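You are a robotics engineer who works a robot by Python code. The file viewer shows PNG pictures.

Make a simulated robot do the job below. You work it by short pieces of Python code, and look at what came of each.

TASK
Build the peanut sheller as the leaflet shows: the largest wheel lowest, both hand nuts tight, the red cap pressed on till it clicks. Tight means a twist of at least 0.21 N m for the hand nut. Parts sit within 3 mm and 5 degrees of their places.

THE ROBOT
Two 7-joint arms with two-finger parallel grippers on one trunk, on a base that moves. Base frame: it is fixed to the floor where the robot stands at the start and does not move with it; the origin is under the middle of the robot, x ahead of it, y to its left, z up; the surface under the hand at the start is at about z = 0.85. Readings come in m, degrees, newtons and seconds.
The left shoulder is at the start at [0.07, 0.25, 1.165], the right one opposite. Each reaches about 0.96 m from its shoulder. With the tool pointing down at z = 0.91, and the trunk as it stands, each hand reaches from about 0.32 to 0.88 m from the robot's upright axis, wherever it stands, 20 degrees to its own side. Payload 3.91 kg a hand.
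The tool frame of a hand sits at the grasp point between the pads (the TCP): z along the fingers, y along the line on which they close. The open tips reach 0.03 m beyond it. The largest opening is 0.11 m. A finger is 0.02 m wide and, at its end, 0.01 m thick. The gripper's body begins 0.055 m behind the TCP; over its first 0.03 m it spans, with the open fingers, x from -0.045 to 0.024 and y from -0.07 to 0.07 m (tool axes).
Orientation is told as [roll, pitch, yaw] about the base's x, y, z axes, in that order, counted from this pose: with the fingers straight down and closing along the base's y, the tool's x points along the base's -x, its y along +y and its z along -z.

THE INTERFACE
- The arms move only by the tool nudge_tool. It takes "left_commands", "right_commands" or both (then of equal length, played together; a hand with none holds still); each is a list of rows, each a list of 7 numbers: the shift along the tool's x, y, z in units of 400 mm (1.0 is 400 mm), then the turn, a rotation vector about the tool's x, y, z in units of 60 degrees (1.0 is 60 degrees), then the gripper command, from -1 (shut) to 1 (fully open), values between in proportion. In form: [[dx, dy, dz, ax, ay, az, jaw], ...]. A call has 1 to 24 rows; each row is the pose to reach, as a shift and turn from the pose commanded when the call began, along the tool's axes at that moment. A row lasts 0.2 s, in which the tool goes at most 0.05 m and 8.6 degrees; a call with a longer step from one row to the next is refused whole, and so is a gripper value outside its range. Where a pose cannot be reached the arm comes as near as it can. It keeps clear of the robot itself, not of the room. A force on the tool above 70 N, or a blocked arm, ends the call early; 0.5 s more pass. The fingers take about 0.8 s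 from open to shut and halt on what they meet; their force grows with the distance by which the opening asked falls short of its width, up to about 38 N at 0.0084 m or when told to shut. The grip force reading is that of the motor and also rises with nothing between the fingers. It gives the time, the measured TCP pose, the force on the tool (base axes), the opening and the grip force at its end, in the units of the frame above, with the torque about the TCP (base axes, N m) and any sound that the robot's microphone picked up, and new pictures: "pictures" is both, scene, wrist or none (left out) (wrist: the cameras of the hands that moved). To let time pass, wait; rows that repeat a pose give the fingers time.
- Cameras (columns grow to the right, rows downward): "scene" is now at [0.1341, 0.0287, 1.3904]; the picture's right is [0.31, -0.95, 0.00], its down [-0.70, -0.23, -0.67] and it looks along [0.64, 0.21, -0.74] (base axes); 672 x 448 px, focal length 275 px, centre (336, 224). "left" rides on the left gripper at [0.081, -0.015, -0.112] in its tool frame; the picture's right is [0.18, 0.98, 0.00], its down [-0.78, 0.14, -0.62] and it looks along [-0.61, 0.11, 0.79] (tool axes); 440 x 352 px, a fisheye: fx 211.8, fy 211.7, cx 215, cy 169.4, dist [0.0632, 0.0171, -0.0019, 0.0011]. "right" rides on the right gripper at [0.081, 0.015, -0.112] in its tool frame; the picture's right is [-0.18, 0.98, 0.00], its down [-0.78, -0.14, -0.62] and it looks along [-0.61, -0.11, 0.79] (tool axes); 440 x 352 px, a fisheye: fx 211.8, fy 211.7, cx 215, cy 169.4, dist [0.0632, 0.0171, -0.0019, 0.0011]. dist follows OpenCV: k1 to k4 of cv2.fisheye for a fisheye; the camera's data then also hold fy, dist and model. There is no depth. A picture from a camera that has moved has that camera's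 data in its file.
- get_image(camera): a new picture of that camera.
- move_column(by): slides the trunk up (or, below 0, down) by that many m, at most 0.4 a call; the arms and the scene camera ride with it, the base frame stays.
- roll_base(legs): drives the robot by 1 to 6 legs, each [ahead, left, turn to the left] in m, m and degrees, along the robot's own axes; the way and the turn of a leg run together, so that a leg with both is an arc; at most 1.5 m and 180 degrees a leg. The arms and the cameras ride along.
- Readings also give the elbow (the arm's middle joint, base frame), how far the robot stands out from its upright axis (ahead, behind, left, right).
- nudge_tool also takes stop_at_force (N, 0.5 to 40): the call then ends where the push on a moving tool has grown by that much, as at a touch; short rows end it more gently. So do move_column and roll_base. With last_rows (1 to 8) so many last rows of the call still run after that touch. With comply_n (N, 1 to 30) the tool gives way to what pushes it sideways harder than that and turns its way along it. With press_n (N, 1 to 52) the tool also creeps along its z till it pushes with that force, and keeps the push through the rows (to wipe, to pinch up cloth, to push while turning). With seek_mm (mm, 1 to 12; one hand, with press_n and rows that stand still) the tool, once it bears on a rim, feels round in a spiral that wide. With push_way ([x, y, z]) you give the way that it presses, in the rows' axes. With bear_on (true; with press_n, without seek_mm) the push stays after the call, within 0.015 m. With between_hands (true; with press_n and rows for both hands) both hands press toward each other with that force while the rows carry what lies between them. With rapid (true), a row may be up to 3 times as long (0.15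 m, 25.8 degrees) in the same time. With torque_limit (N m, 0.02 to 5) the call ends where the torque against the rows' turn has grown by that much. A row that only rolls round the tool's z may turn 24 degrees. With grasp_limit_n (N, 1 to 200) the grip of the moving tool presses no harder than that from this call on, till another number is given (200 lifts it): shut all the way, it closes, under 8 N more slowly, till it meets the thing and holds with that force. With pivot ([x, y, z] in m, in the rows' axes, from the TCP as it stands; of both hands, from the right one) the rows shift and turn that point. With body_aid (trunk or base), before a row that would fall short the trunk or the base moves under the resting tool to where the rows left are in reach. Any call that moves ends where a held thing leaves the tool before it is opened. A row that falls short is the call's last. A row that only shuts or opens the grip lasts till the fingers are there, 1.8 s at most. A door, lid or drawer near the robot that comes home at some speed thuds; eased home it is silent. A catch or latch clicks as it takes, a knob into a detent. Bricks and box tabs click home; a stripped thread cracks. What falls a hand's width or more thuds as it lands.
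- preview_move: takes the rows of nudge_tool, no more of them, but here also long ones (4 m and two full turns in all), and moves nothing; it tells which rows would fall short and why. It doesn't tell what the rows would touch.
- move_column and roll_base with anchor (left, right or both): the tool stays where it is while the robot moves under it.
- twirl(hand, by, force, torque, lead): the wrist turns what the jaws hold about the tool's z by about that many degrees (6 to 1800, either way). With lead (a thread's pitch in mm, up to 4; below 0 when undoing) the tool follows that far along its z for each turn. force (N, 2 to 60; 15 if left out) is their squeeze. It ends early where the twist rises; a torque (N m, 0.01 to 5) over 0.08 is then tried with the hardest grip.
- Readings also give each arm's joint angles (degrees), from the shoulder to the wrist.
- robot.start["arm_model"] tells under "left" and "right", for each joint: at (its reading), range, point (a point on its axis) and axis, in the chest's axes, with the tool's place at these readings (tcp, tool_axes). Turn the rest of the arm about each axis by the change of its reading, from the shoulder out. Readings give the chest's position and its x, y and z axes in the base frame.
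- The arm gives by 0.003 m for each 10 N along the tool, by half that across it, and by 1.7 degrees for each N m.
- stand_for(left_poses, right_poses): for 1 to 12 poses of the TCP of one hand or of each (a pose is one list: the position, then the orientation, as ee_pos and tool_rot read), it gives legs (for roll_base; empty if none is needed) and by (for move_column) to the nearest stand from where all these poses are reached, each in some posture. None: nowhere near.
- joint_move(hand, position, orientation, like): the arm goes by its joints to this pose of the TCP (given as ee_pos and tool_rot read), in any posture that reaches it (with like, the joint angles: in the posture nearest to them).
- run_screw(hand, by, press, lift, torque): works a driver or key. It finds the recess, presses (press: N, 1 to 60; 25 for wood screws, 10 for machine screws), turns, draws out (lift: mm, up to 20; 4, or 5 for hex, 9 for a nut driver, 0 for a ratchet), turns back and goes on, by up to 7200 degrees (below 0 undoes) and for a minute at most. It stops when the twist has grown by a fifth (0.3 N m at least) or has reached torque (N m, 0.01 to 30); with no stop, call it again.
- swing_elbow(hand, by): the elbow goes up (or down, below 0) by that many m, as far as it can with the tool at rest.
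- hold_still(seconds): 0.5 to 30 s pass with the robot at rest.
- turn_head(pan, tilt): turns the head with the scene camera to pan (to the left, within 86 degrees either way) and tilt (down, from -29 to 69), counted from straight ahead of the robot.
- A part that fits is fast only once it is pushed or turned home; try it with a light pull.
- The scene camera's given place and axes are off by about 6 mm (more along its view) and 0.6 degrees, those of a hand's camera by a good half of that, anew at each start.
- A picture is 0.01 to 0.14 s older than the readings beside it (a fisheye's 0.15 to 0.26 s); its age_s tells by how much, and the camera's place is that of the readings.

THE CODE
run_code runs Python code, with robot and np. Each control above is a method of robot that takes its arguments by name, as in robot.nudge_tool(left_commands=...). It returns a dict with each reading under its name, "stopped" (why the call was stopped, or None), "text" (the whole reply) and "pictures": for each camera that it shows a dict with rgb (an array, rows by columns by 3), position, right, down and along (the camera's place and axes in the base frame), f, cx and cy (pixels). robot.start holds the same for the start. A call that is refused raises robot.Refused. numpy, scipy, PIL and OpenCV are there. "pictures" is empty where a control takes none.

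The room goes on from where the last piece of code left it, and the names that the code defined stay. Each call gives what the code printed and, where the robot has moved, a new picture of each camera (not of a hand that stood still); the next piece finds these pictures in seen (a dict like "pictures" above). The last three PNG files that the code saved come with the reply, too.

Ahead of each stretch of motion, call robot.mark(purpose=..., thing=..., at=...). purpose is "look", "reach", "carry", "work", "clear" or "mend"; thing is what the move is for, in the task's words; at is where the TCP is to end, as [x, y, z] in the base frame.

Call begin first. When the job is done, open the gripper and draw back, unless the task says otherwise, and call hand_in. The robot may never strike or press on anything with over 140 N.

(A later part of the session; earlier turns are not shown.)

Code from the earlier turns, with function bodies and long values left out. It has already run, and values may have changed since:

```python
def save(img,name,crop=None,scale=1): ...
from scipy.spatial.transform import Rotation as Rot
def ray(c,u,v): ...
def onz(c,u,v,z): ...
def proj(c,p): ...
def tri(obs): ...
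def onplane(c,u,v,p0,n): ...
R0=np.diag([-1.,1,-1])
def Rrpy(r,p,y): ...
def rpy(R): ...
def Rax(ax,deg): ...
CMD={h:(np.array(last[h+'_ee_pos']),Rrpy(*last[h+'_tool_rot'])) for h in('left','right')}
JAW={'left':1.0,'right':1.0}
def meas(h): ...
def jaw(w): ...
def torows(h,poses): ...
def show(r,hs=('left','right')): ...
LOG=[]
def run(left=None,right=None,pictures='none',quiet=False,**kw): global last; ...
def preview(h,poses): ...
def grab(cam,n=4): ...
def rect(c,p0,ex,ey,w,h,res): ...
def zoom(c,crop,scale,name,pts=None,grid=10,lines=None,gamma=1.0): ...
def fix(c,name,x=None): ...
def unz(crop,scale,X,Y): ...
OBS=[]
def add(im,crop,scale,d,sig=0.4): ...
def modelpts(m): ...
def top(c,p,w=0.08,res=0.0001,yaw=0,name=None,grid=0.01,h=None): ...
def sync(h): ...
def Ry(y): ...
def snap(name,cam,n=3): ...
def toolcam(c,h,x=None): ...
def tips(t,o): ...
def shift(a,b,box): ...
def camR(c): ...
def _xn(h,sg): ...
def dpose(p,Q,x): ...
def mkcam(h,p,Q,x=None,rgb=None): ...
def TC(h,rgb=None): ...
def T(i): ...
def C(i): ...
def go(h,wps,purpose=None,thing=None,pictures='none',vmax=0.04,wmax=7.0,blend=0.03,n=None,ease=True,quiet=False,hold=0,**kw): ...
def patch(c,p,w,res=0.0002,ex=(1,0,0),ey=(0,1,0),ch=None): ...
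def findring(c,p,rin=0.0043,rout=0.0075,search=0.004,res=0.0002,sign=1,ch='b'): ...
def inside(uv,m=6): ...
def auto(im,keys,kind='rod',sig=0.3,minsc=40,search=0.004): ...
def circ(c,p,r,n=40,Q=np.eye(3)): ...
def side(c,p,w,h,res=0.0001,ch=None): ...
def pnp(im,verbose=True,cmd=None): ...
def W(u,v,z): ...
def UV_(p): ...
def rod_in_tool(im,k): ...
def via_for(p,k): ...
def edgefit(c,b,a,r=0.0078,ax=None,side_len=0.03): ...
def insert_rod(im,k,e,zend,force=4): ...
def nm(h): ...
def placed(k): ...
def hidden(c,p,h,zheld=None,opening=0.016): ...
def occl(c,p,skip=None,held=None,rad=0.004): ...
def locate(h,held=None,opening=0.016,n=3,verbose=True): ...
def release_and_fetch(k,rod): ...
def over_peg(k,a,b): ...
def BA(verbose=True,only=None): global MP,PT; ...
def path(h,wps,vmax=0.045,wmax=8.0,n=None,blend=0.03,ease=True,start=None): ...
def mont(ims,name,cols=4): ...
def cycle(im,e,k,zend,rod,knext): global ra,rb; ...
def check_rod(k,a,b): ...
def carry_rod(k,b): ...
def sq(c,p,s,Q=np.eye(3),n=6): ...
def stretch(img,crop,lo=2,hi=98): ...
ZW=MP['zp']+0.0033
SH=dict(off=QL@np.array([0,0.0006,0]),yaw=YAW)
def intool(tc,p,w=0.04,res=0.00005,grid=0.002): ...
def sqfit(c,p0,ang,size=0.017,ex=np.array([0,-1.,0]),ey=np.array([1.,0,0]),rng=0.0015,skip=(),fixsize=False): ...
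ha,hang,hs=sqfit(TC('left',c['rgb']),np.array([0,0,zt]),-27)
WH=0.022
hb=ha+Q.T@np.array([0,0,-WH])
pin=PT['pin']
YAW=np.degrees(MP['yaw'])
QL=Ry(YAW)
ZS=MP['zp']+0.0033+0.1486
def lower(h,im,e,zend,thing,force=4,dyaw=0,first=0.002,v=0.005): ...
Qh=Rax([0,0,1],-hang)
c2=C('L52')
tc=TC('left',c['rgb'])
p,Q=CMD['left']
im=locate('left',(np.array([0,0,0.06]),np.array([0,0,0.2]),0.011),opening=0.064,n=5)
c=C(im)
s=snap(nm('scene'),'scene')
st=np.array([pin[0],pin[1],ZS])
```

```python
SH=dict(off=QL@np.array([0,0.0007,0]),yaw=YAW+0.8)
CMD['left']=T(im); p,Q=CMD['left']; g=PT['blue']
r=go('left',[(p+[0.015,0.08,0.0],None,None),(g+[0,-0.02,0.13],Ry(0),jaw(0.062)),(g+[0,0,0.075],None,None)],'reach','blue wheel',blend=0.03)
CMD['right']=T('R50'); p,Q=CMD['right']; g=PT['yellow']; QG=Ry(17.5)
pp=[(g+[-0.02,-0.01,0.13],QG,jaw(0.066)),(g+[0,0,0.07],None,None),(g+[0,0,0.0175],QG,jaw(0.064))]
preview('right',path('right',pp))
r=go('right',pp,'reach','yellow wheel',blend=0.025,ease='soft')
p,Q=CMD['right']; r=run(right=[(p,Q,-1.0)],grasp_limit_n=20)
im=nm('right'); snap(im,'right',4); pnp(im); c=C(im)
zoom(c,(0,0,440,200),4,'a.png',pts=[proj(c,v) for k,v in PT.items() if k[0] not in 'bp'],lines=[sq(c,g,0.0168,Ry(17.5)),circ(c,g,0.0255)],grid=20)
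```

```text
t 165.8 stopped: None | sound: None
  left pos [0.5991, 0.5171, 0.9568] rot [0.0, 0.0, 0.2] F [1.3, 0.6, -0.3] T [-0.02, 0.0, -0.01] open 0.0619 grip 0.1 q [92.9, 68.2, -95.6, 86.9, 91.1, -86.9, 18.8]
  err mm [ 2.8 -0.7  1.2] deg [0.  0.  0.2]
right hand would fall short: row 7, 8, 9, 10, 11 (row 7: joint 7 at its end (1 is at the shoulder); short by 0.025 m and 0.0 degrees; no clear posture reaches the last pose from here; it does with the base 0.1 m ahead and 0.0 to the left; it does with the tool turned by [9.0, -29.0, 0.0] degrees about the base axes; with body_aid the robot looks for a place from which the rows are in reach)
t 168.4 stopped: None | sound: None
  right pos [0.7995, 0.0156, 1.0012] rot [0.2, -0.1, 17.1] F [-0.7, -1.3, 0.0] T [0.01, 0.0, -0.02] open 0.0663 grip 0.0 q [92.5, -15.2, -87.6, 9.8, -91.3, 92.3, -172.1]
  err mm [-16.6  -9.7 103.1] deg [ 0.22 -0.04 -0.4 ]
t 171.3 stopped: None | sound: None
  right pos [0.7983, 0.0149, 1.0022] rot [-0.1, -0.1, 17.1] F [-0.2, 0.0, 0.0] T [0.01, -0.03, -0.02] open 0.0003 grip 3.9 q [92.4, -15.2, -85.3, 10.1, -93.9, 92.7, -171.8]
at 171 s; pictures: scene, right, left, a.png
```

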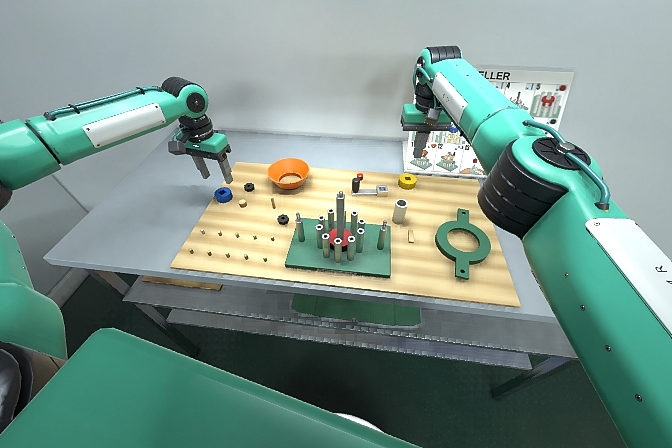

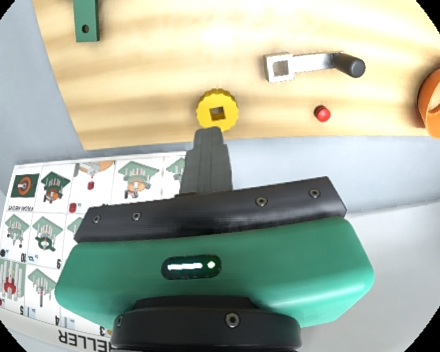

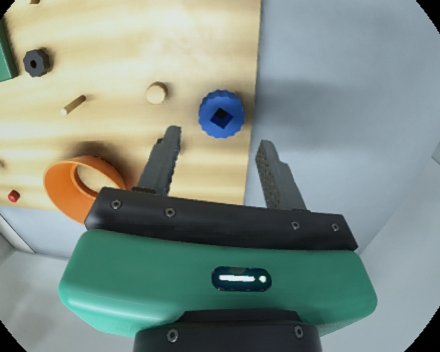

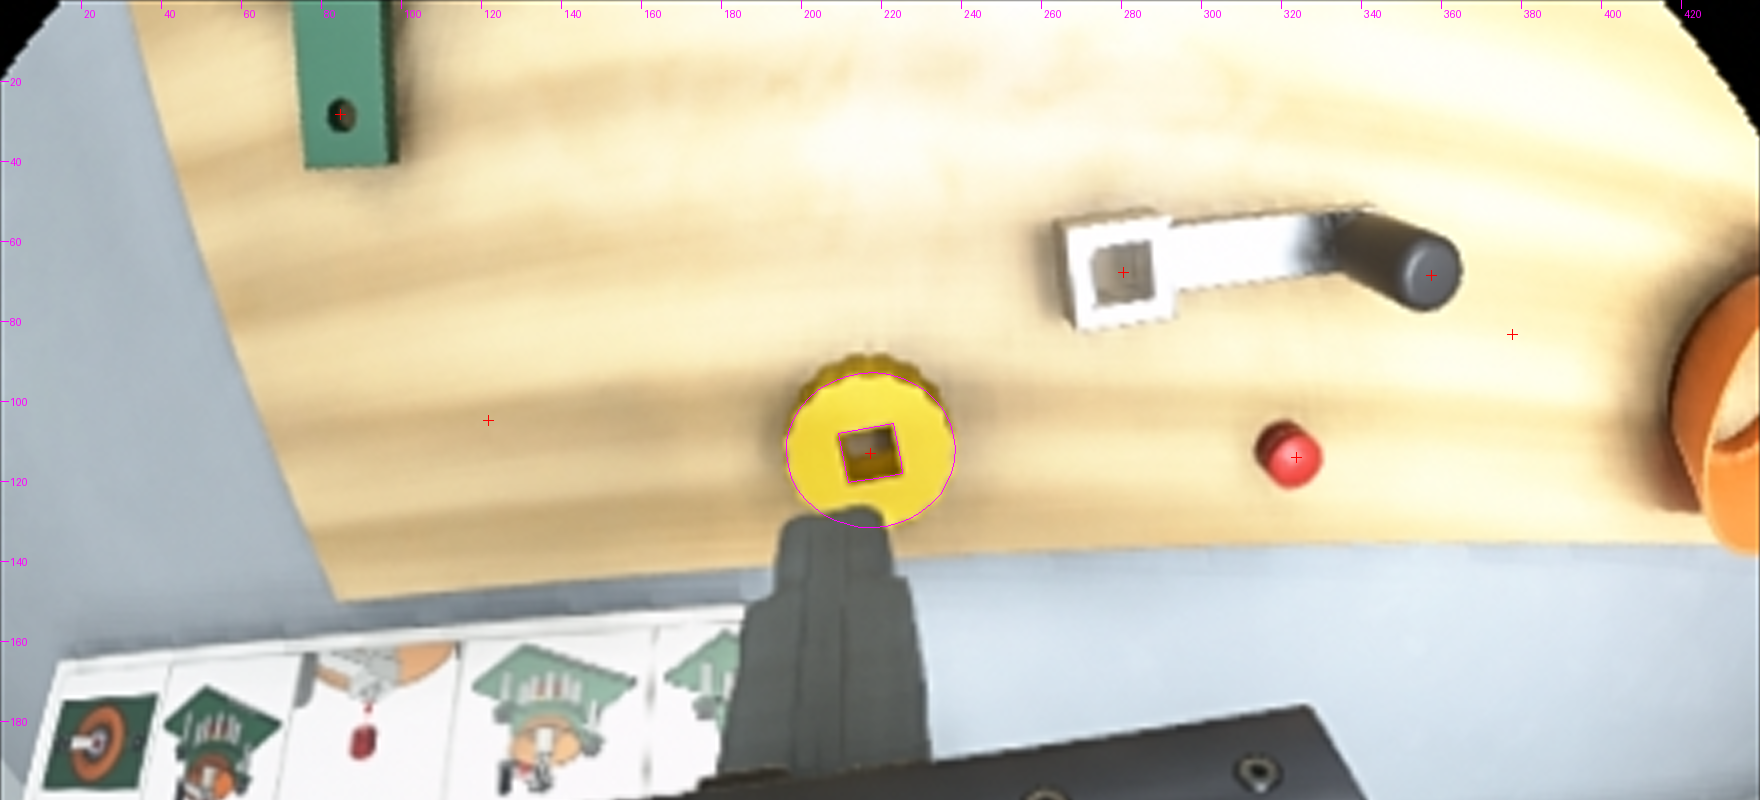

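```python
print(LOG[-2]['text'][-600:]); 
add(im,(0,0),4,dict(ringF=(342,115),crank=(1123,273),knob=(1432,274),cap=(1296,460)),0.4)
ya,yang,ys=sqfit(c,g,17.5,ex=np.array([0,-1.,0]),ey=np.array([-1.,0,0])); OBS.append((im,'yellow',*proj(c,ya),0.3))
BA(only=1); g=PT['yellow']; print(g)
CMD['right']=T(im)
def Rt(yaw,tilt): return Rax([0,0,1],yaw)@Rax([0,1,0],-tilt)@R0
for yaw,tl in((17.5,10),(17.5,14),(5,10),(5,14),(-10,12)):
    QG=Rt(yaw,tl); e=g-QG@np.array([0,0,0.0165])
    print(yaw,tl,end=' '); preview('right',path('right',[(e+[0,0,0.05],QG,0),(e,None,None)]))
```

```text
ight_joint angles: [92.5, -15.2, -87.6, 9.8, -91.3, 92.3, -172.1]
right_elbow: [0.4499, -0.1279, 1.1776]
right hand out of reach, approached as far as the arm can: row 7 (row 7: joint 7 at its end (1 is at the shoulder); short by 0.007 m and 0.0 degrees)
right joints allow a turn about the tool's z of: [340.0, 0.0]
trunk travel left (down, up): [-0.594, 0.346]
robot x, y, heading: [-0.0009, -0.0001, 0.3]
stands out: [0.851, 0.29, 0.684, 0.321]
chest position: [0.0049, 0.0029, 1.16]
chest axes: [[1.0, 0.0001, -0.0045], [-0.0001, 1.0, -0.0021], [0.0045, 0.0021, 1.0]]
head pan, tilt: [18.3, 47.5]
square: n 20 rms 0.20 mm, centre [816.64  24.82 880.56] turn 18.6 size 16.71
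scene [ 2.1 -4.2 -9.8] [-0.02  0.04  0.42] sd [1.6 1.7 1.3]
left [ 3.6 -4.  -0.9] [-0.13 -0.26  0.11] sd [0.4 0.2 0.7]
right [ 1.8  3.3 -3.5] [-0.33 -0.65 -0.03] sd [0.4 0.3 0.7]
x 0.5264 y 0.1452 yaw 0.1837 zp 0.8733 rr 0.0480 zpeg 0.9036 zpin 1.0373 dp 0.0949 zsh 0.9432 zst 0.9653 a 0.0734 b 0.1182 fw 0.0094 fo 0.0005 fz 0.0302
R57 rms 0.21 dev [0.2 0.6 0.3] [-0.07 -0.01 -0.03] {}
[0.8162 0.0251 0.8806]
17.5 10 every row is in reach
17.5 14 every row is in reach
5 10 every row is in reach
5 14 every row is in reach
-10 12 every row is in reach
at 171 s; pictures: scene
```

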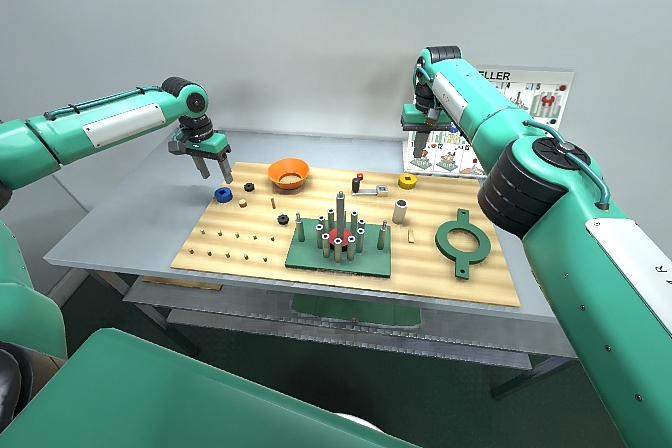

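```python
def go(h,wps,purpose=None,thing=None,pictures='none',vmax=0.04,wmax=7.0,blend=0.03,n=None,ease=True,quiet=False,hold=0,check=True,**kw):
    pp=path(h,wps,vmax=vmax,wmax=wmax,blend=blend,n=n,ease=ease); pp+= [pp[-1]]*hold
    if check:
        sub=pp if len(pp)<=24 else [pp[int(round(i))] for i in np.linspace(0,len(pp)-1,24)]
        t=robot.preview_move(**{h+'_commands':torows(h,sub)})['text']
        assert 'every row is in reach' in t,t
    if purpose: robot.mark(purpose=purpose,thing=thing,at=[round(float(x),4) for x in pp[-1][0]])
    r=run(**{h:pp},pictures=pictures,quiet=quiet,**kw)
    p,Q=meas(h)
    if not quiet: print('  err mm',np.round((p-pp[-1][0])*1e3,1),'deg',np.round(np.degrees(Rot.from_matrix(Q@pp[-1][1].T).as_rotvec()),2))
    if not r['stopped'] and 'press_n' not in kw: assert np.linalg.norm(p-pp[-1][0])<0.007,r['text'][-500:]
    return r
QG=Rt(10,11); e=g-QG@np.array([0,0,0.0165]); JAW['right']=jaw(0.064)
r=go('right',[(e+[-0.004,0,0.05],QG,jaw(0.064)),(e+[0,0,0.025],None,None),(e,None,None)],'mend','yellow wheel',vmax=0.022,wmax=4,blend=0.01,ease='soft')
assert r['right_opening']>0.06
robot.mark(purpose='reach',thing='yellow wheel',at=[float(x) for x in e])
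p,Q=CMD['right']; r=run(right=[(p,Q,-1.0)],grasp_limit_n=20)
im=nm('right'); snap(im,'right',4); pnp(im); c=C(im)
zoom(c,(0,0,440,200),4,'a.png',pts=[proj(c,v) for k,v in PT.items() if k[0] not in 'bp'],lines=[sq(c,g,0.0168,Ry(18.5)),circ(c,g,0.0255)],grid=20)
```

```text
t 174.4 stopped: None | sound: None
  right pos [0.8092, 0.0255, 0.8942] rot [0.0, -11.2, 10.2] F [0.4, 0.3, -0.1] T [0.02, -0.03, 0.0] open 0.0642 grip 0.0 q [85.0, -5.4, -93.2, 32.1, -95.7, 74.2, -151.7]
  err mm [-3.9  1.  -2.6] deg [ 0.04 -0.2   0.2 ]
t 175.4 stopped: None | sound: None
  right pos [0.809, 0.0253, 0.8935] rot [-0.1, -10.9, 10.2] F [-0.8, -1.1, 1.6] T [-0.01, -0.03, -0.03] open 0.0512 grip 18.1 q [84.9, -5.8, -93.1, 31.0, -95.5, 74.4, -152.3]
at 175 s; pictures: scene, right, a.png
```

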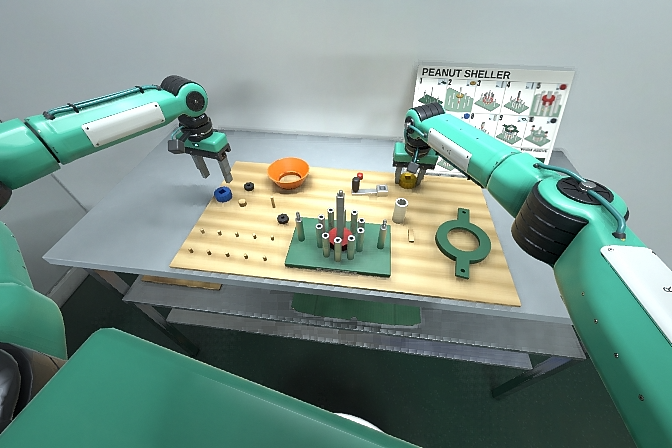

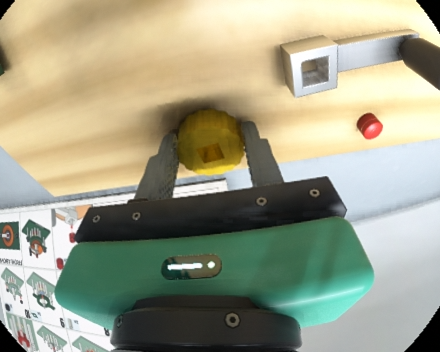

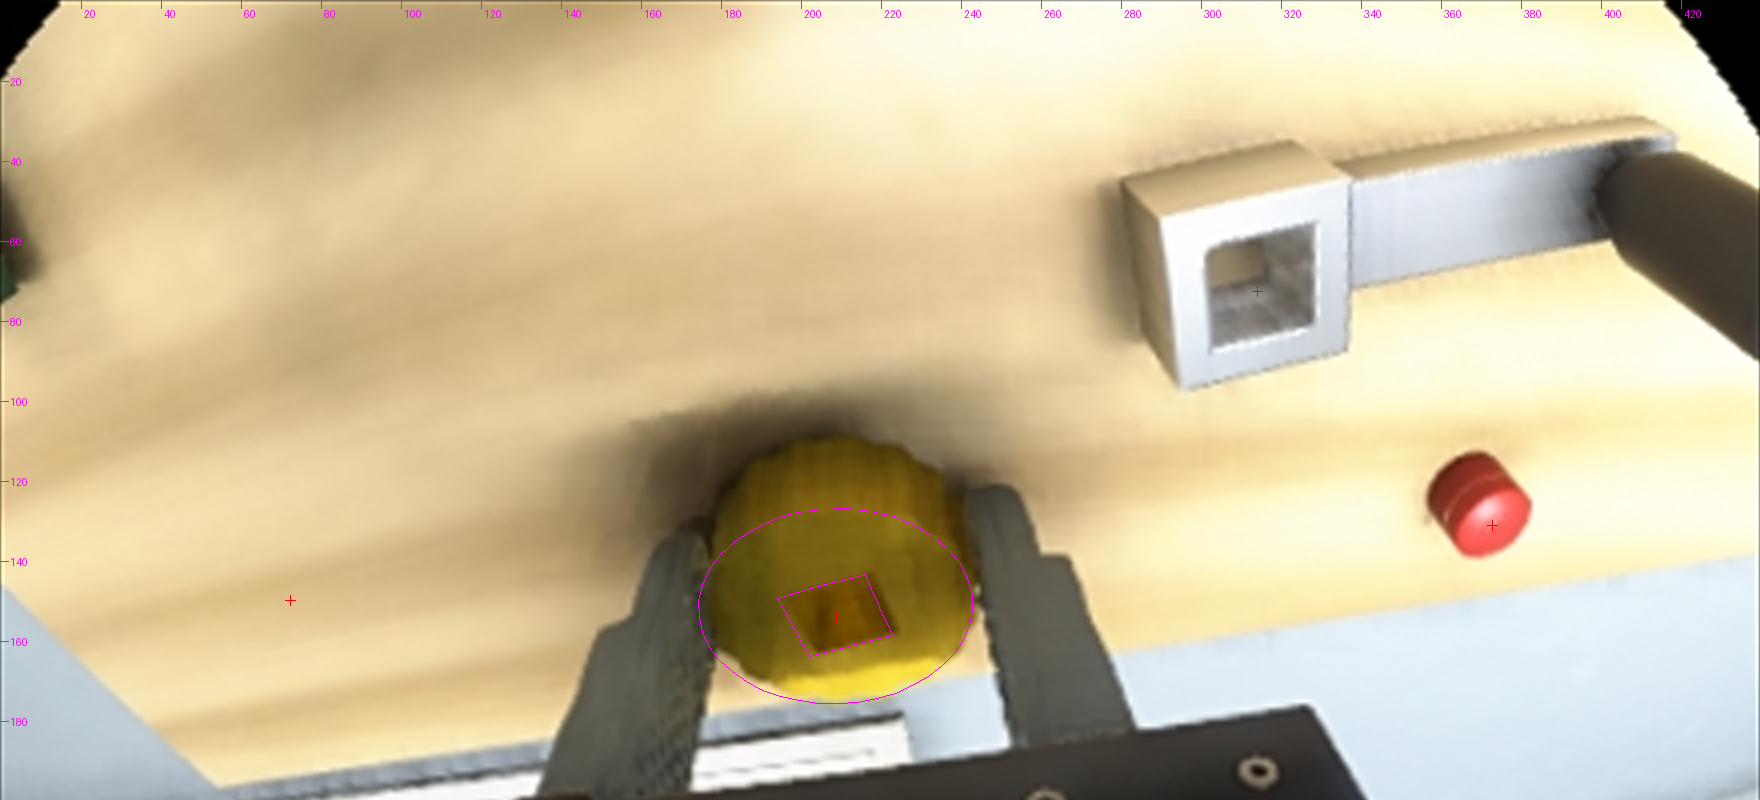

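```python
ca,cang,cs_=sqfit(c,PT['crank']+[-0.001,0,0],19,ex=np.array([0,-1.,0]),ey=np.array([-1.,0,0])); OBS.append((im,'crank',*proj(c,ca),0.3))
add(im,(0,0),4,dict(cap=(1490,519)),0.5)
ya,yang,ys=sqfit(c,g,18,ex=np.array([0,-1.,0]),ey=np.array([-1.,0,0]))
pnp(im); c=C(im)
ya,yang,ys=sqfit(c,g,18,ex=np.array([0,-1.,0]),ey=np.array([-1.,0,0]))
p,Q=T(im); CMD['right']=(p,Q); ha=Q.T@(ya-p); hb=Q.T@(ya-[0,0,WH]-p); Qh=Q.T@Rax([0,0,1],yang); print(ha*1e3,hb*1e3); IMY=im
cc=dict(c); cc['rgb']=stretch(c['rgb'],(185,138,232,168)); top(cc,ya,0.04,0.00006,yaw=yang,grid=0.0084,name='b.png')
QP=Rax([0,0,1],SH['yaw']-yang)@Q; st=np.array([pin[0],pin[1],ZS])+SH['off']; tgt=st+[0,0,0.006]-QP@hb; print(tgt,rpy(QP))
r=go('right',[(p+[-0.004,0,0.06],None,None),([0.62,0.108,1.10],QP,None),([tgt[0],tgt[1],1.105],None,None),(tgt,None,None)],'carry','yellow wheel',blend=0.015,ease='soft',hold=1)
im=locate('right',(ha,hb,0.027),opening=0.051,n=5); c=C(im); tc=TC('right',c['rgb'])
mont([zoom(c,(110,0,330,200),5,None,pts=[proj(c,v) for k,v in PT.items() if k[0] not in 'bp'],gamma=0.8),zoom(c,(188,128,232,172),16,None,grid=5,gamma=0.8,lines=[sq(tc,ha,ys,Qh),sq(tc,hb,ys,Qh),circ(c,PT['pin'],0.0028),sq(c,st,0.0153,Rax([0,0,1],SH['yaw']))])],'a.png')
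p,Q=T(im); print((p+Q@hb-st)*1e3)
```

```text
square: n 20 rms 0.14 mm, centre [750.59  89.29 877.31] turn 18.9 size 17.40
square: n 20 rms 0.12 mm, centre [815.51  26.32 880.61] turn 18.1 size 16.87
R58 n 2 rms 0.86 dev [ 0.9 -0.9  0.7] [0.13 0.06 0.01] {'cap': [1.0, 0.6]} pose [0.8099 0.0244 0.8942] [  0.04 -10.87  10.19]
square: n 20 rms 0.12 mm, centre [816.58  25.77 880.61] turn 18.1 size 16.94
[-4.1429  0.1795 14.6385] [ 0.0048  0.1643 36.244 ]
[0.5195 0.1453 1.0668] [  0.0402 -10.8672   3.4614]
t 179.5 stopped: None | sound: None
  right pos [0.5194, 0.1442, 1.0665] rot [-0.1, -10.9, 3.5] F [0.4, -0.3, -1.1] T [0.01, 0.02, -0.01] open 0.0512 grip 17.7 q [100.2, -0.1, -86.9, 89.9, -90.8, 92.4, -93.4]
  err mm [-0.1 -1.1 -0.3] deg [-0.14 -0.04  0.01]
R59 n 8 rms 0.12 dev [-1.1  1.2  0.3] [ 0.07  0.15 -0.02] {} pose [0.5183 0.1454 1.0668] [ -0.02 -10.76   3.47]
[-1.2369  0.0709  6.0409]
at 180 s; pictures: scene, right, b.png, a.png
```

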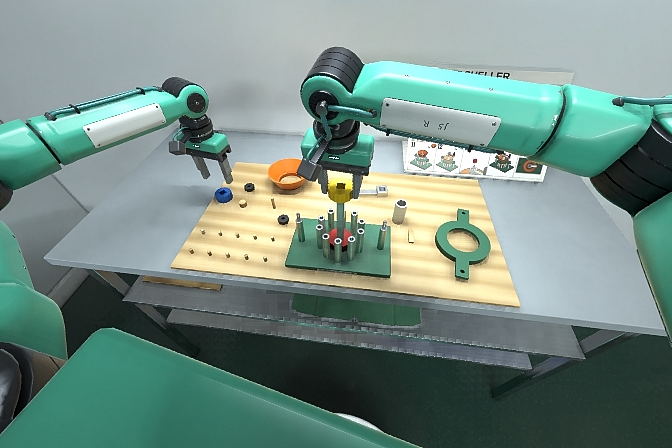

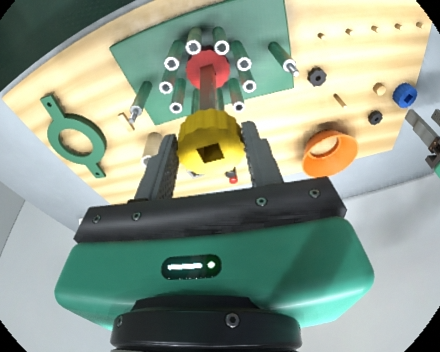

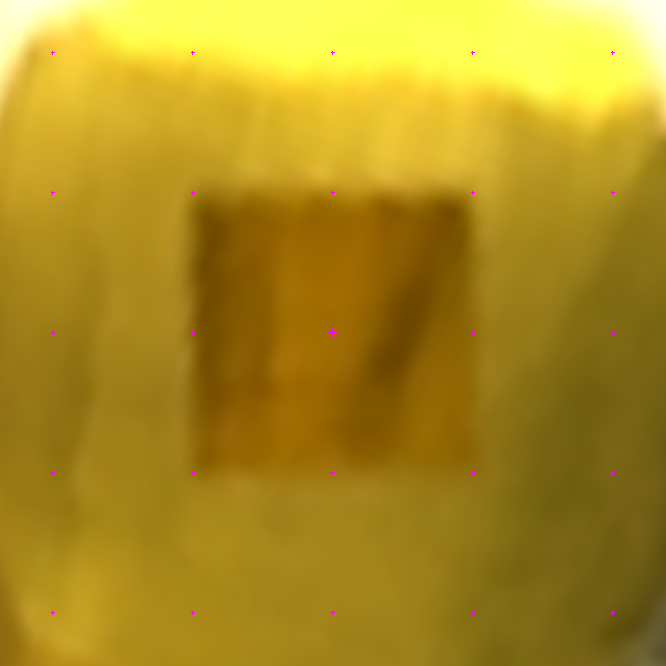

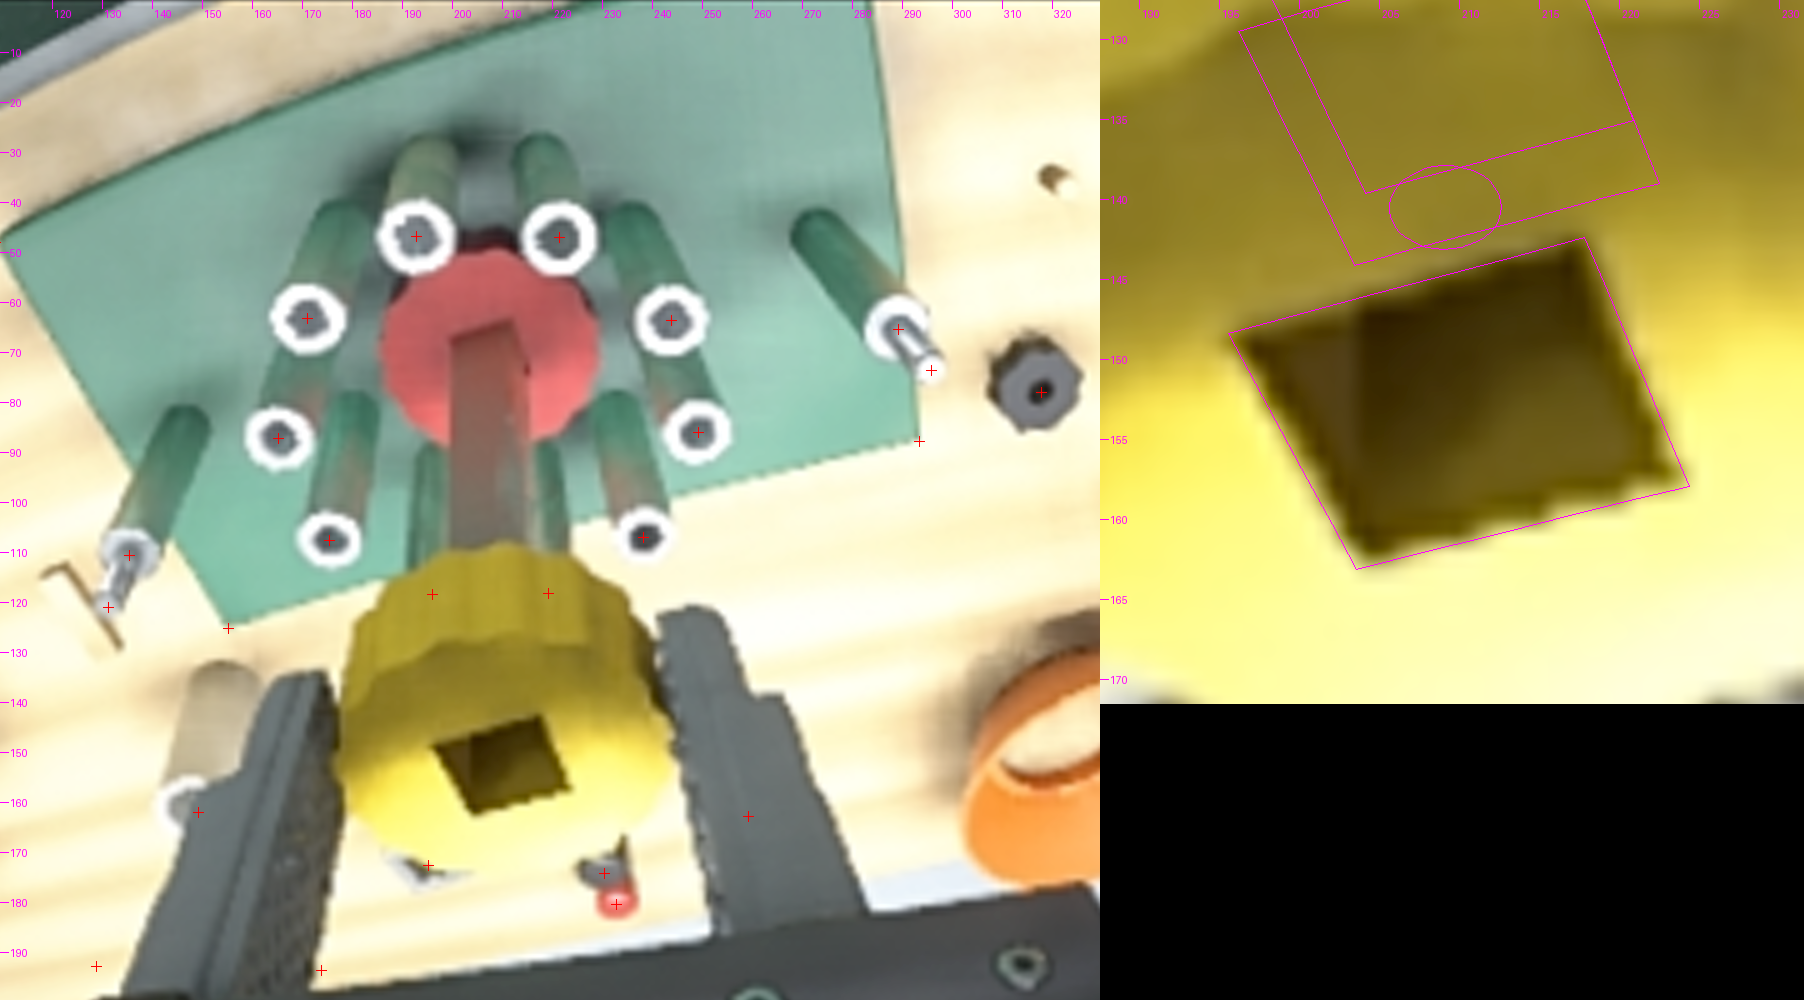

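```python
r=lower('right',im,np.array([-0.0003,0.0,0]),0.9895,'yellow wheel',6)
im=locate('right',(ha,hb,0.027),opening=0.051,n=3); c=C(im); tc=TC('right',c['rgb'])
mont([zoom(c,(110,0,330,200),4,None,gamma=0.8),zoom(c,(188,128,232,172),16,None,grid=5,gamma=0.8,lines=[sq(tc,ha,ys,Qh),circ(c,PT['pin'],0.0028),sq(c,st,0.0153,Rax([0,0,1],SH['yaw']))])],'a.png')
p,Q=T(im); print((p+Q@hb-st)*1e3)
```

```text
t 182.8 stopped: stopped in row 14 (right hand): the force on the tool changed by as much as was asked; the commanded pose now lies on the row's line, as far along as the tool got | sound: None
  right pos [0.5197, 0.1461, 1.0084] rot [-0.1, -10.9, 3.5] F [-0.9, -0.4, -1.5] T [0.0, 0.0, -0.02] open 0.0512 grip 17.1 q [96.0, -0.1, -90.9, 91.3, -95.1, 88.5, -91.9]
  err mm [ 1.1  0.7 18.9] deg [-0.07 -0.15  0.02]
R60 n 5 rms 0.12 dev [-0.8  0.  -0. ] [0.08 0.1  0.03] {} pose [0.5189 0.1461 1.0084] [ -0.01 -10.81   3.51]
[ -0.5604   0.8225 -52.3996]
at 183 s; pictures: scene, right, a.png
```

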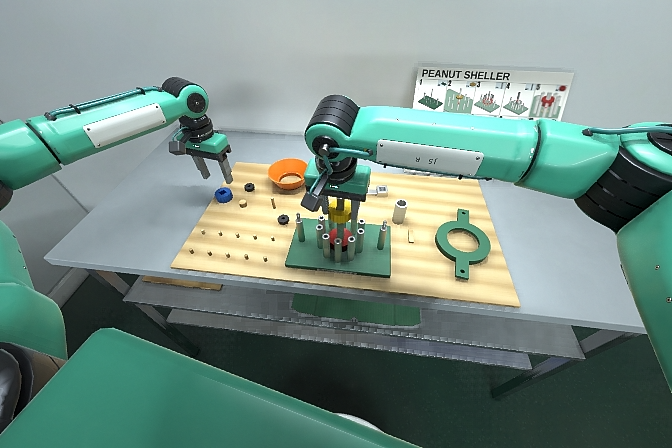

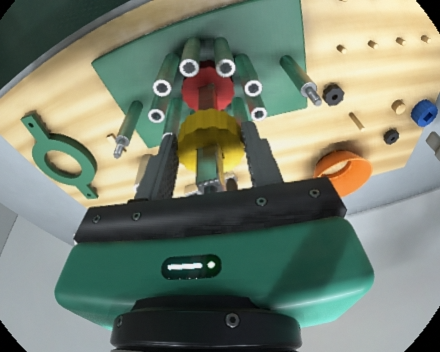

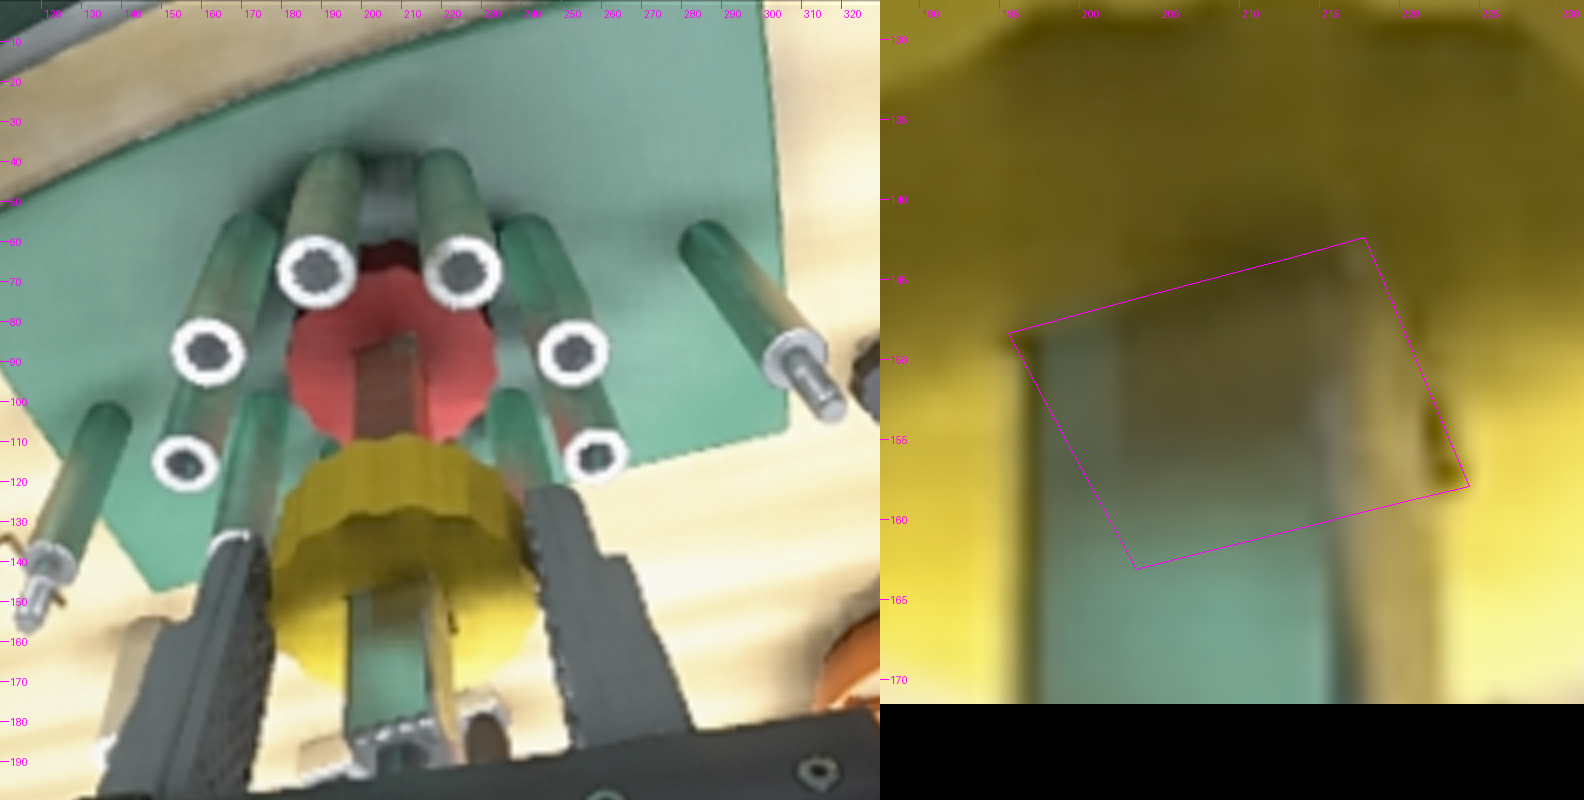

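```python
r=lower('right',im,np.array([0.0002,0.0003,0]),0.9895,'yellow wheel',9)
p,Q=CMD['right']
robot.mark(purpose='clear',thing='yellow wheel',at=[float(p[0]),float(p[1]),1.085])
r=run(right=[(p,Q,jaw(0.063))]); 
r=go('right',[([p[0],p[1],1.05],None,None),([0.526,0.143,1.085],Ry(0),jaw(0.056))],ease='soft',hold=1)
im=locate('right',(np.array([0,0,0.06]),np.array([0,0,0.2]),0.011),opening=0.056,n=5); c=C(im); s=snap(nm('scene'),'scene')
st=np.array([pin[0],pin[1],ZS])
mont([zoom(c,(170,50,250,160),8,None,grid=10,gamma=0.8,lines=[sq(c,st,0.015,QL),circ(c,PT['pin'],0.0038),circ(c,np.array([pin[0],pin[1],ZW+0.044]),0.0258)]),top(c,st,0.04,0.00006,yaw=YAW,grid=0.0025),zoom(s,(310,185,370,270),8,None)],'a.png')
```

```text
t 183.9 stopped: None | sound: None
  right pos [0.5202, 0.1452, 0.9904] rot [-0.1, -10.9, 3.5] F [-2.4, -0.4, 0.2] T [0.02, 0.0, 0.03] open 0.0512 grip 17.8 q [94.7, -0.2, -92.1, 91.4, -96.4, 87.4, -91.6]
  err mm [ 1.5 -0.6  0.9] deg [-0.08 -0.1  -0.03]
t 184.6 stopped: None | sound: None
  right pos [0.5201, 0.1451, 0.9903] rot [0.0, -11.2, 3.3] F [0.7, 0.1, 0.0] T [0.0, 0.03, -0.01] open 0.0629 grip 0.1 q [94.8, -0.1, -92.2, 91.7, -96.8, 87.2, -91.3]
t 186.7 stopped: None | sound: None
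  right pos [0.5256, 0.1424, 1.0868] rot [0.0, 0.0, 0.1] F [-0.1, -0.6, -0.2] T [0.01, 0.01, 0.04] open 0.0564 grip 0.0 q [99.5, -1.0, -83.7, 82.0, -81.6, 97.2, -96.0]
  err mm [-0.4 -0.6  1.8] deg [-0.   0.   0.1]
R61 n 8 rms 0.13 dev [ 0.3  0.7 -0.5] [ 0.04  0.   -0.  ] {} pose [0.5259 0.1431 1.0863] [0.04 0.   0.1 ]
at 187 s; pictures: scene, right, a.png
```

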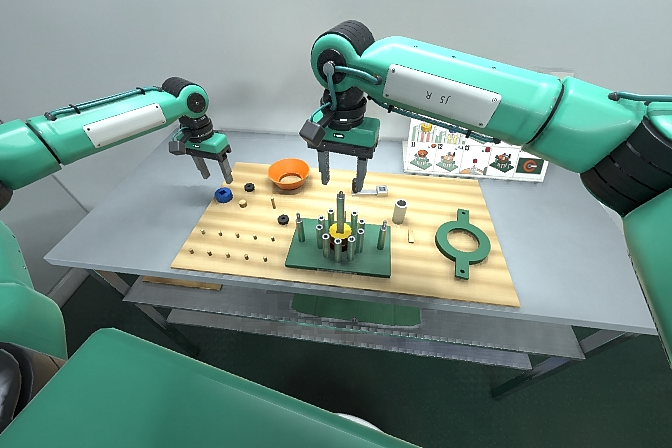

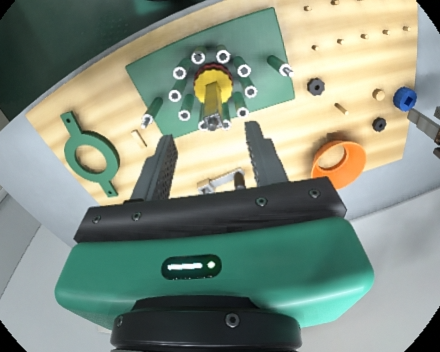

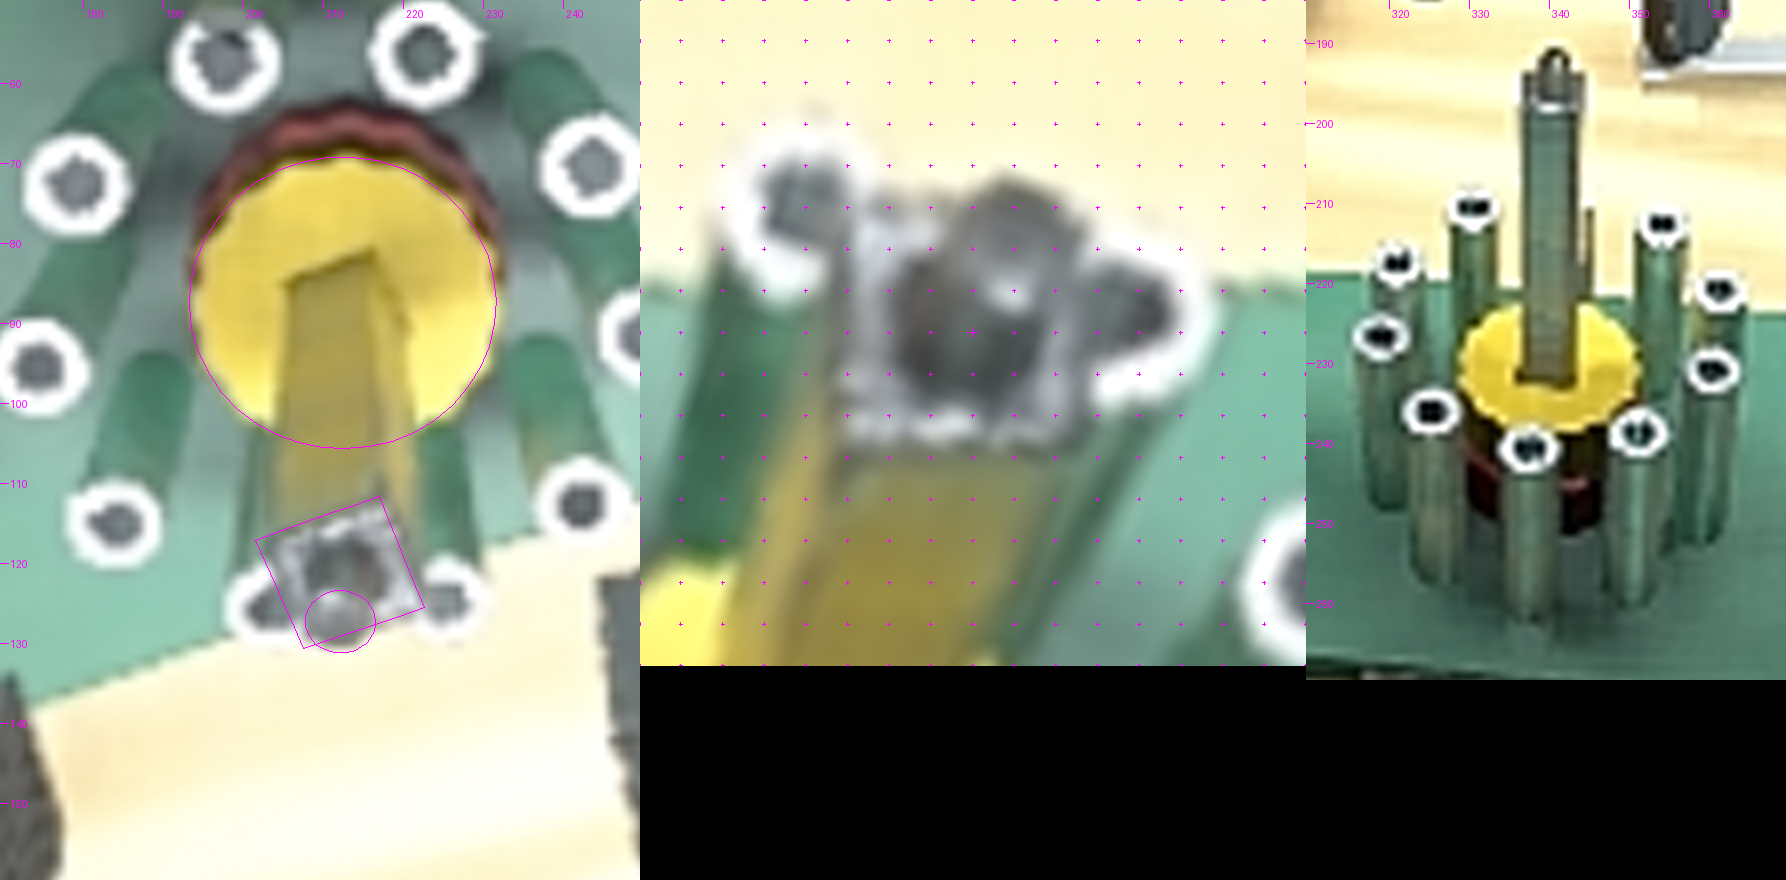

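```python
SH=dict(off=QL@np.array([-0.0003,0.0008,0])+[0.0006,0,0],yaw=YAW+1.0)
CMD['right']=T(im); p,Q=CMD['right']
r=go('right',[(p+[0.04,-0.06,0],None,None),([0.655,-0.075,1.05],Ry(0),jaw(0.05))],'clear','yellow wheel',blend=0.04)
im=nm('left'); snap(im,'left',4); pnp(im); c=C(im); g=PT['blue']
ba,bang,bs=sqfit(c,g,-25,ex=np.array([0,-1.,0]),ey=np.array([-1.,0,0]),rng=0.003)
OBS.append((im,'blue',*proj(c,ba),0.3))
for k in('nutA',):
    q,sc=findring(c,PT[k],0.0045,0.009,ch=None); print(k,q-PT[k],sc); OBS.append((im,k,*proj(c,q),0.4))
pnp(im); CMD['left']=T(im)
r=go('left',[(g+[0,0,0.045],Ry(0),jaw(0.06)),(g+[0,0,0.0175],None,None)],'reach','blue wheel',vmax=0.025,blend=0.008,ease='soft')
p,Q=CMD['left']; r=run(left=[(p,Q,-1.0)],grasp_limit_n=20)
im=nm('left'); snap(im,'left',4); pnp(im); c=C(im)
zoom(c,(0,0,440,200),4,'a.png',pts=[proj(c,v) for k,v in PT.items() if k[0] not in 'bp'],lines=[sq(c,g,0.0168,Ry(bang)),circ(c,g,0.023)],grid=20)
```

```text
t 188.7 stopped: None | sound: None
  right pos [0.6545, -0.0752, 1.0487] rot [0.2, -0.1, -0.4] F [-0.1, 0.1, 0.1] T [0.01, -0.02, -0.03] open 0.051 grip 0.1 q [95.1, 22.4, -85.5, 81.5, -86.5, 96.6, -120.0]
  err mm [-0.5 -0.2 -1.3] deg [ 0.2 -0.1 -0.4]
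square: n 20 rms 0.09 mm, centre [597.65 518.88 880.63] turn -23.8 size 16.83
nutA [0.0012 0.0007 0.    ] 55.44039535522461
L63 n 2 rms 0.20 dev [-1.1 -1.3 -0.3] [ 0.   -0.   -0.05] {} pose [0.5977 0.5158 0.9564] [ 0.   -0.    0.15]
t 190.4 stopped: None | sound: None
  left pos [0.5982, 0.5191, 0.8992] rot [-0.1, 0.0, 0.2] F [-0.4, 0.8, 0.6] T [0.0, 0.03, 0.02] open 0.0601 grip 0.0 q [87.1, 67.8, -96.3, 86.0, 89.5, -80.8, 18.5]
  err mm [1.8 1.3 1.1] deg [-0.1 -0.   0.2]
t 191.6 stopped: None | sound: None
  left pos [0.5977, 0.5191, 0.8993] rot [-0.2, -0.3, 0.2] F [0.4, -0.2, 0.8] T [-0.01, -0.01, 0.02] open 0.0445 grip 18.4 q [87.0, 68.0, -96.1, 86.2, 89.5, -80.6, 18.5]
at 192 s; pictures: scene, right, left, a.png
```

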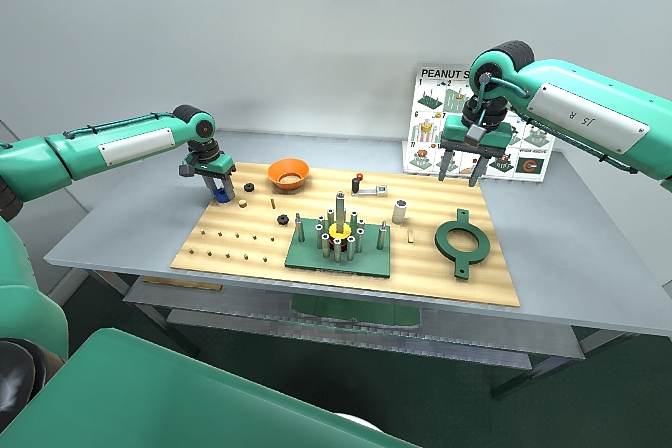

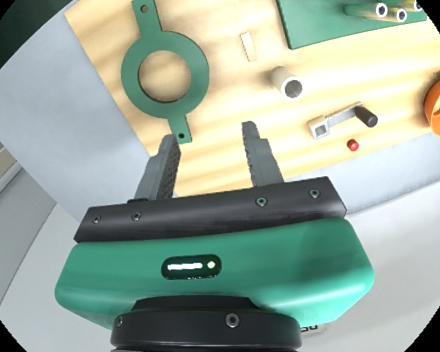

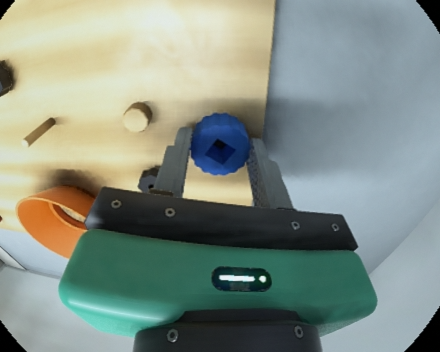

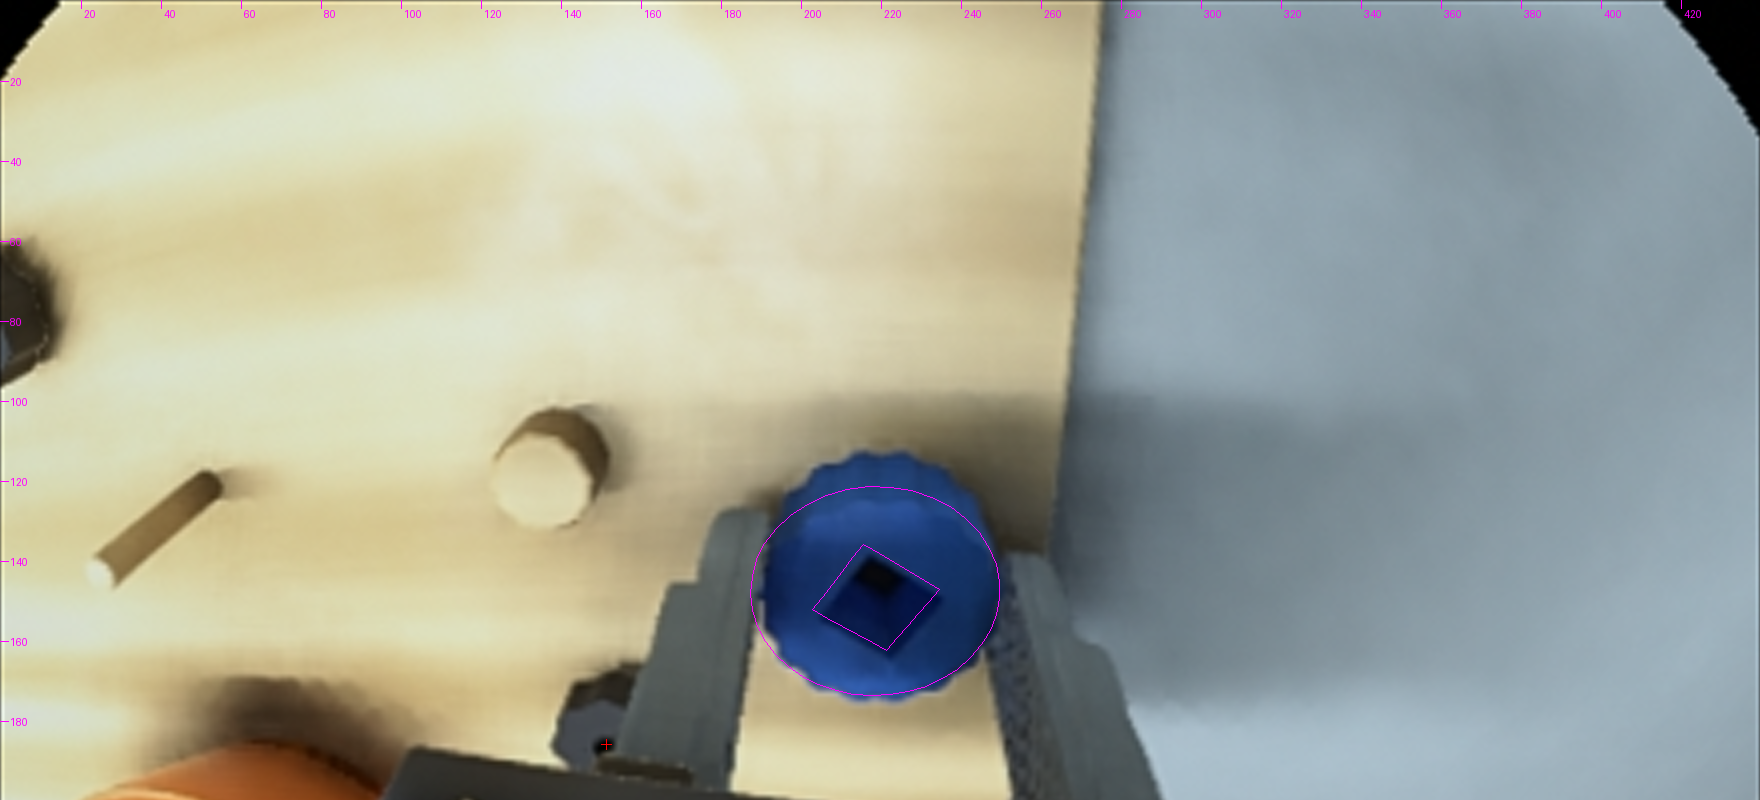

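```python
p,Q=T(im); tc=TC('left',c['rgb']); zt=(Q.T@(g-p))[2]; print(zt,CMD['left'][0][2]-g[2])
ha,hang,hs=sqfit(tc,np.array([-0.001,0,zt]),-24,rng=0.002); ha,hang,hs=sqfit(tc,ha,hang)
cp=tc['position']; ha_s=cp+(ha-cp)*0.01688/hs; print('by size',ha_s*1e3)
ha=(ha+ha_s)/2; hb=ha+Q.T@np.array([0,0,-WH]); Qh=Rax([0,0,1],-hang)
CMD['left']=((CMD['left'][0]+p)/2,Q); p,Q=CMD['left']
QP=Ry(SH['yaw']-hang); st=np.array([pin[0],pin[1],ZS])+SH['off']; tgt=st+[0,0,0.006]-QP@hb; print(tgt,rpy(QP))
r=go('left',[(p+[0,0,0.06],None,None),([0.555,0.30,1.09],Ry(22),None),([0.535,0.19,1.105],QP,None),([tgt[0],tgt[1],1.105],None,None),(tgt,None,None)],'carry','blue wheel',blend=0.015,ease='soft',hold=1)
im=locate('left',(ha,hb,0.024),opening=0.045,n=5); c=C(im); tc=TC('left',c['rgb'])
mont([zoom(c,(110,0,330,200),4,None,pts=[proj(c,v) for k,v in PT.items() if k[0] not in 'bp'],gamma=0.8),zoom(c,(200,128,240,168),20,None,grid=5,gamma=0.7,lines=[sq(tc,ha,0.01688,Qh),sq(tc,hb,0.01688,Qh),circ(c,PT['pin'],0.0028),sq(c,st,0.0153,Rax([0,0,1],SH['yaw']))])],'a.png')
p,Q=T(im); print((p+Q@hb-st)*1e3)
```

```text
0.017957289631920392 0.01749999999999996
square: n 20 rms 0.10 mm, centre [-0.42 -0.07 17.96] turn -24.5 size 16.97
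square: n 20 rms 0.09 mm, centre [-0.43 -0.06 17.96] turn -24.5 size 16.96
by size [-0.0491 -0.1473 17.3675]
[0.527  0.1459 1.0708] [ 0.      0.     36.0596]
t 195.9 stopped: None | sound: None
  left pos [0.5265, 0.1454, 1.0698] rot [0.2, 0.1, 36.1] F [0.5, 0.3, 0.2] T [-0.01, 0.03, 0.0] open 0.0445 grip 18.9 q [102.9, 39.1, -90.3, 110.0, 102.0, -94.0, 107.2]
  err mm [-0.5 -0.5 -1. ] deg [0.1  0.2  0.04]
L65 n 7 rms 0.15 dev [ 0.2 -2.  -0.9] [ 0.03 -0.03 -0.07] {} pose [0.5267 0.1434 1.0689] [ 0.2   0.06 36.03]
[-0.4361 -2.4404  4.0939]
at 196 s; pictures: scene, left, a.png
```

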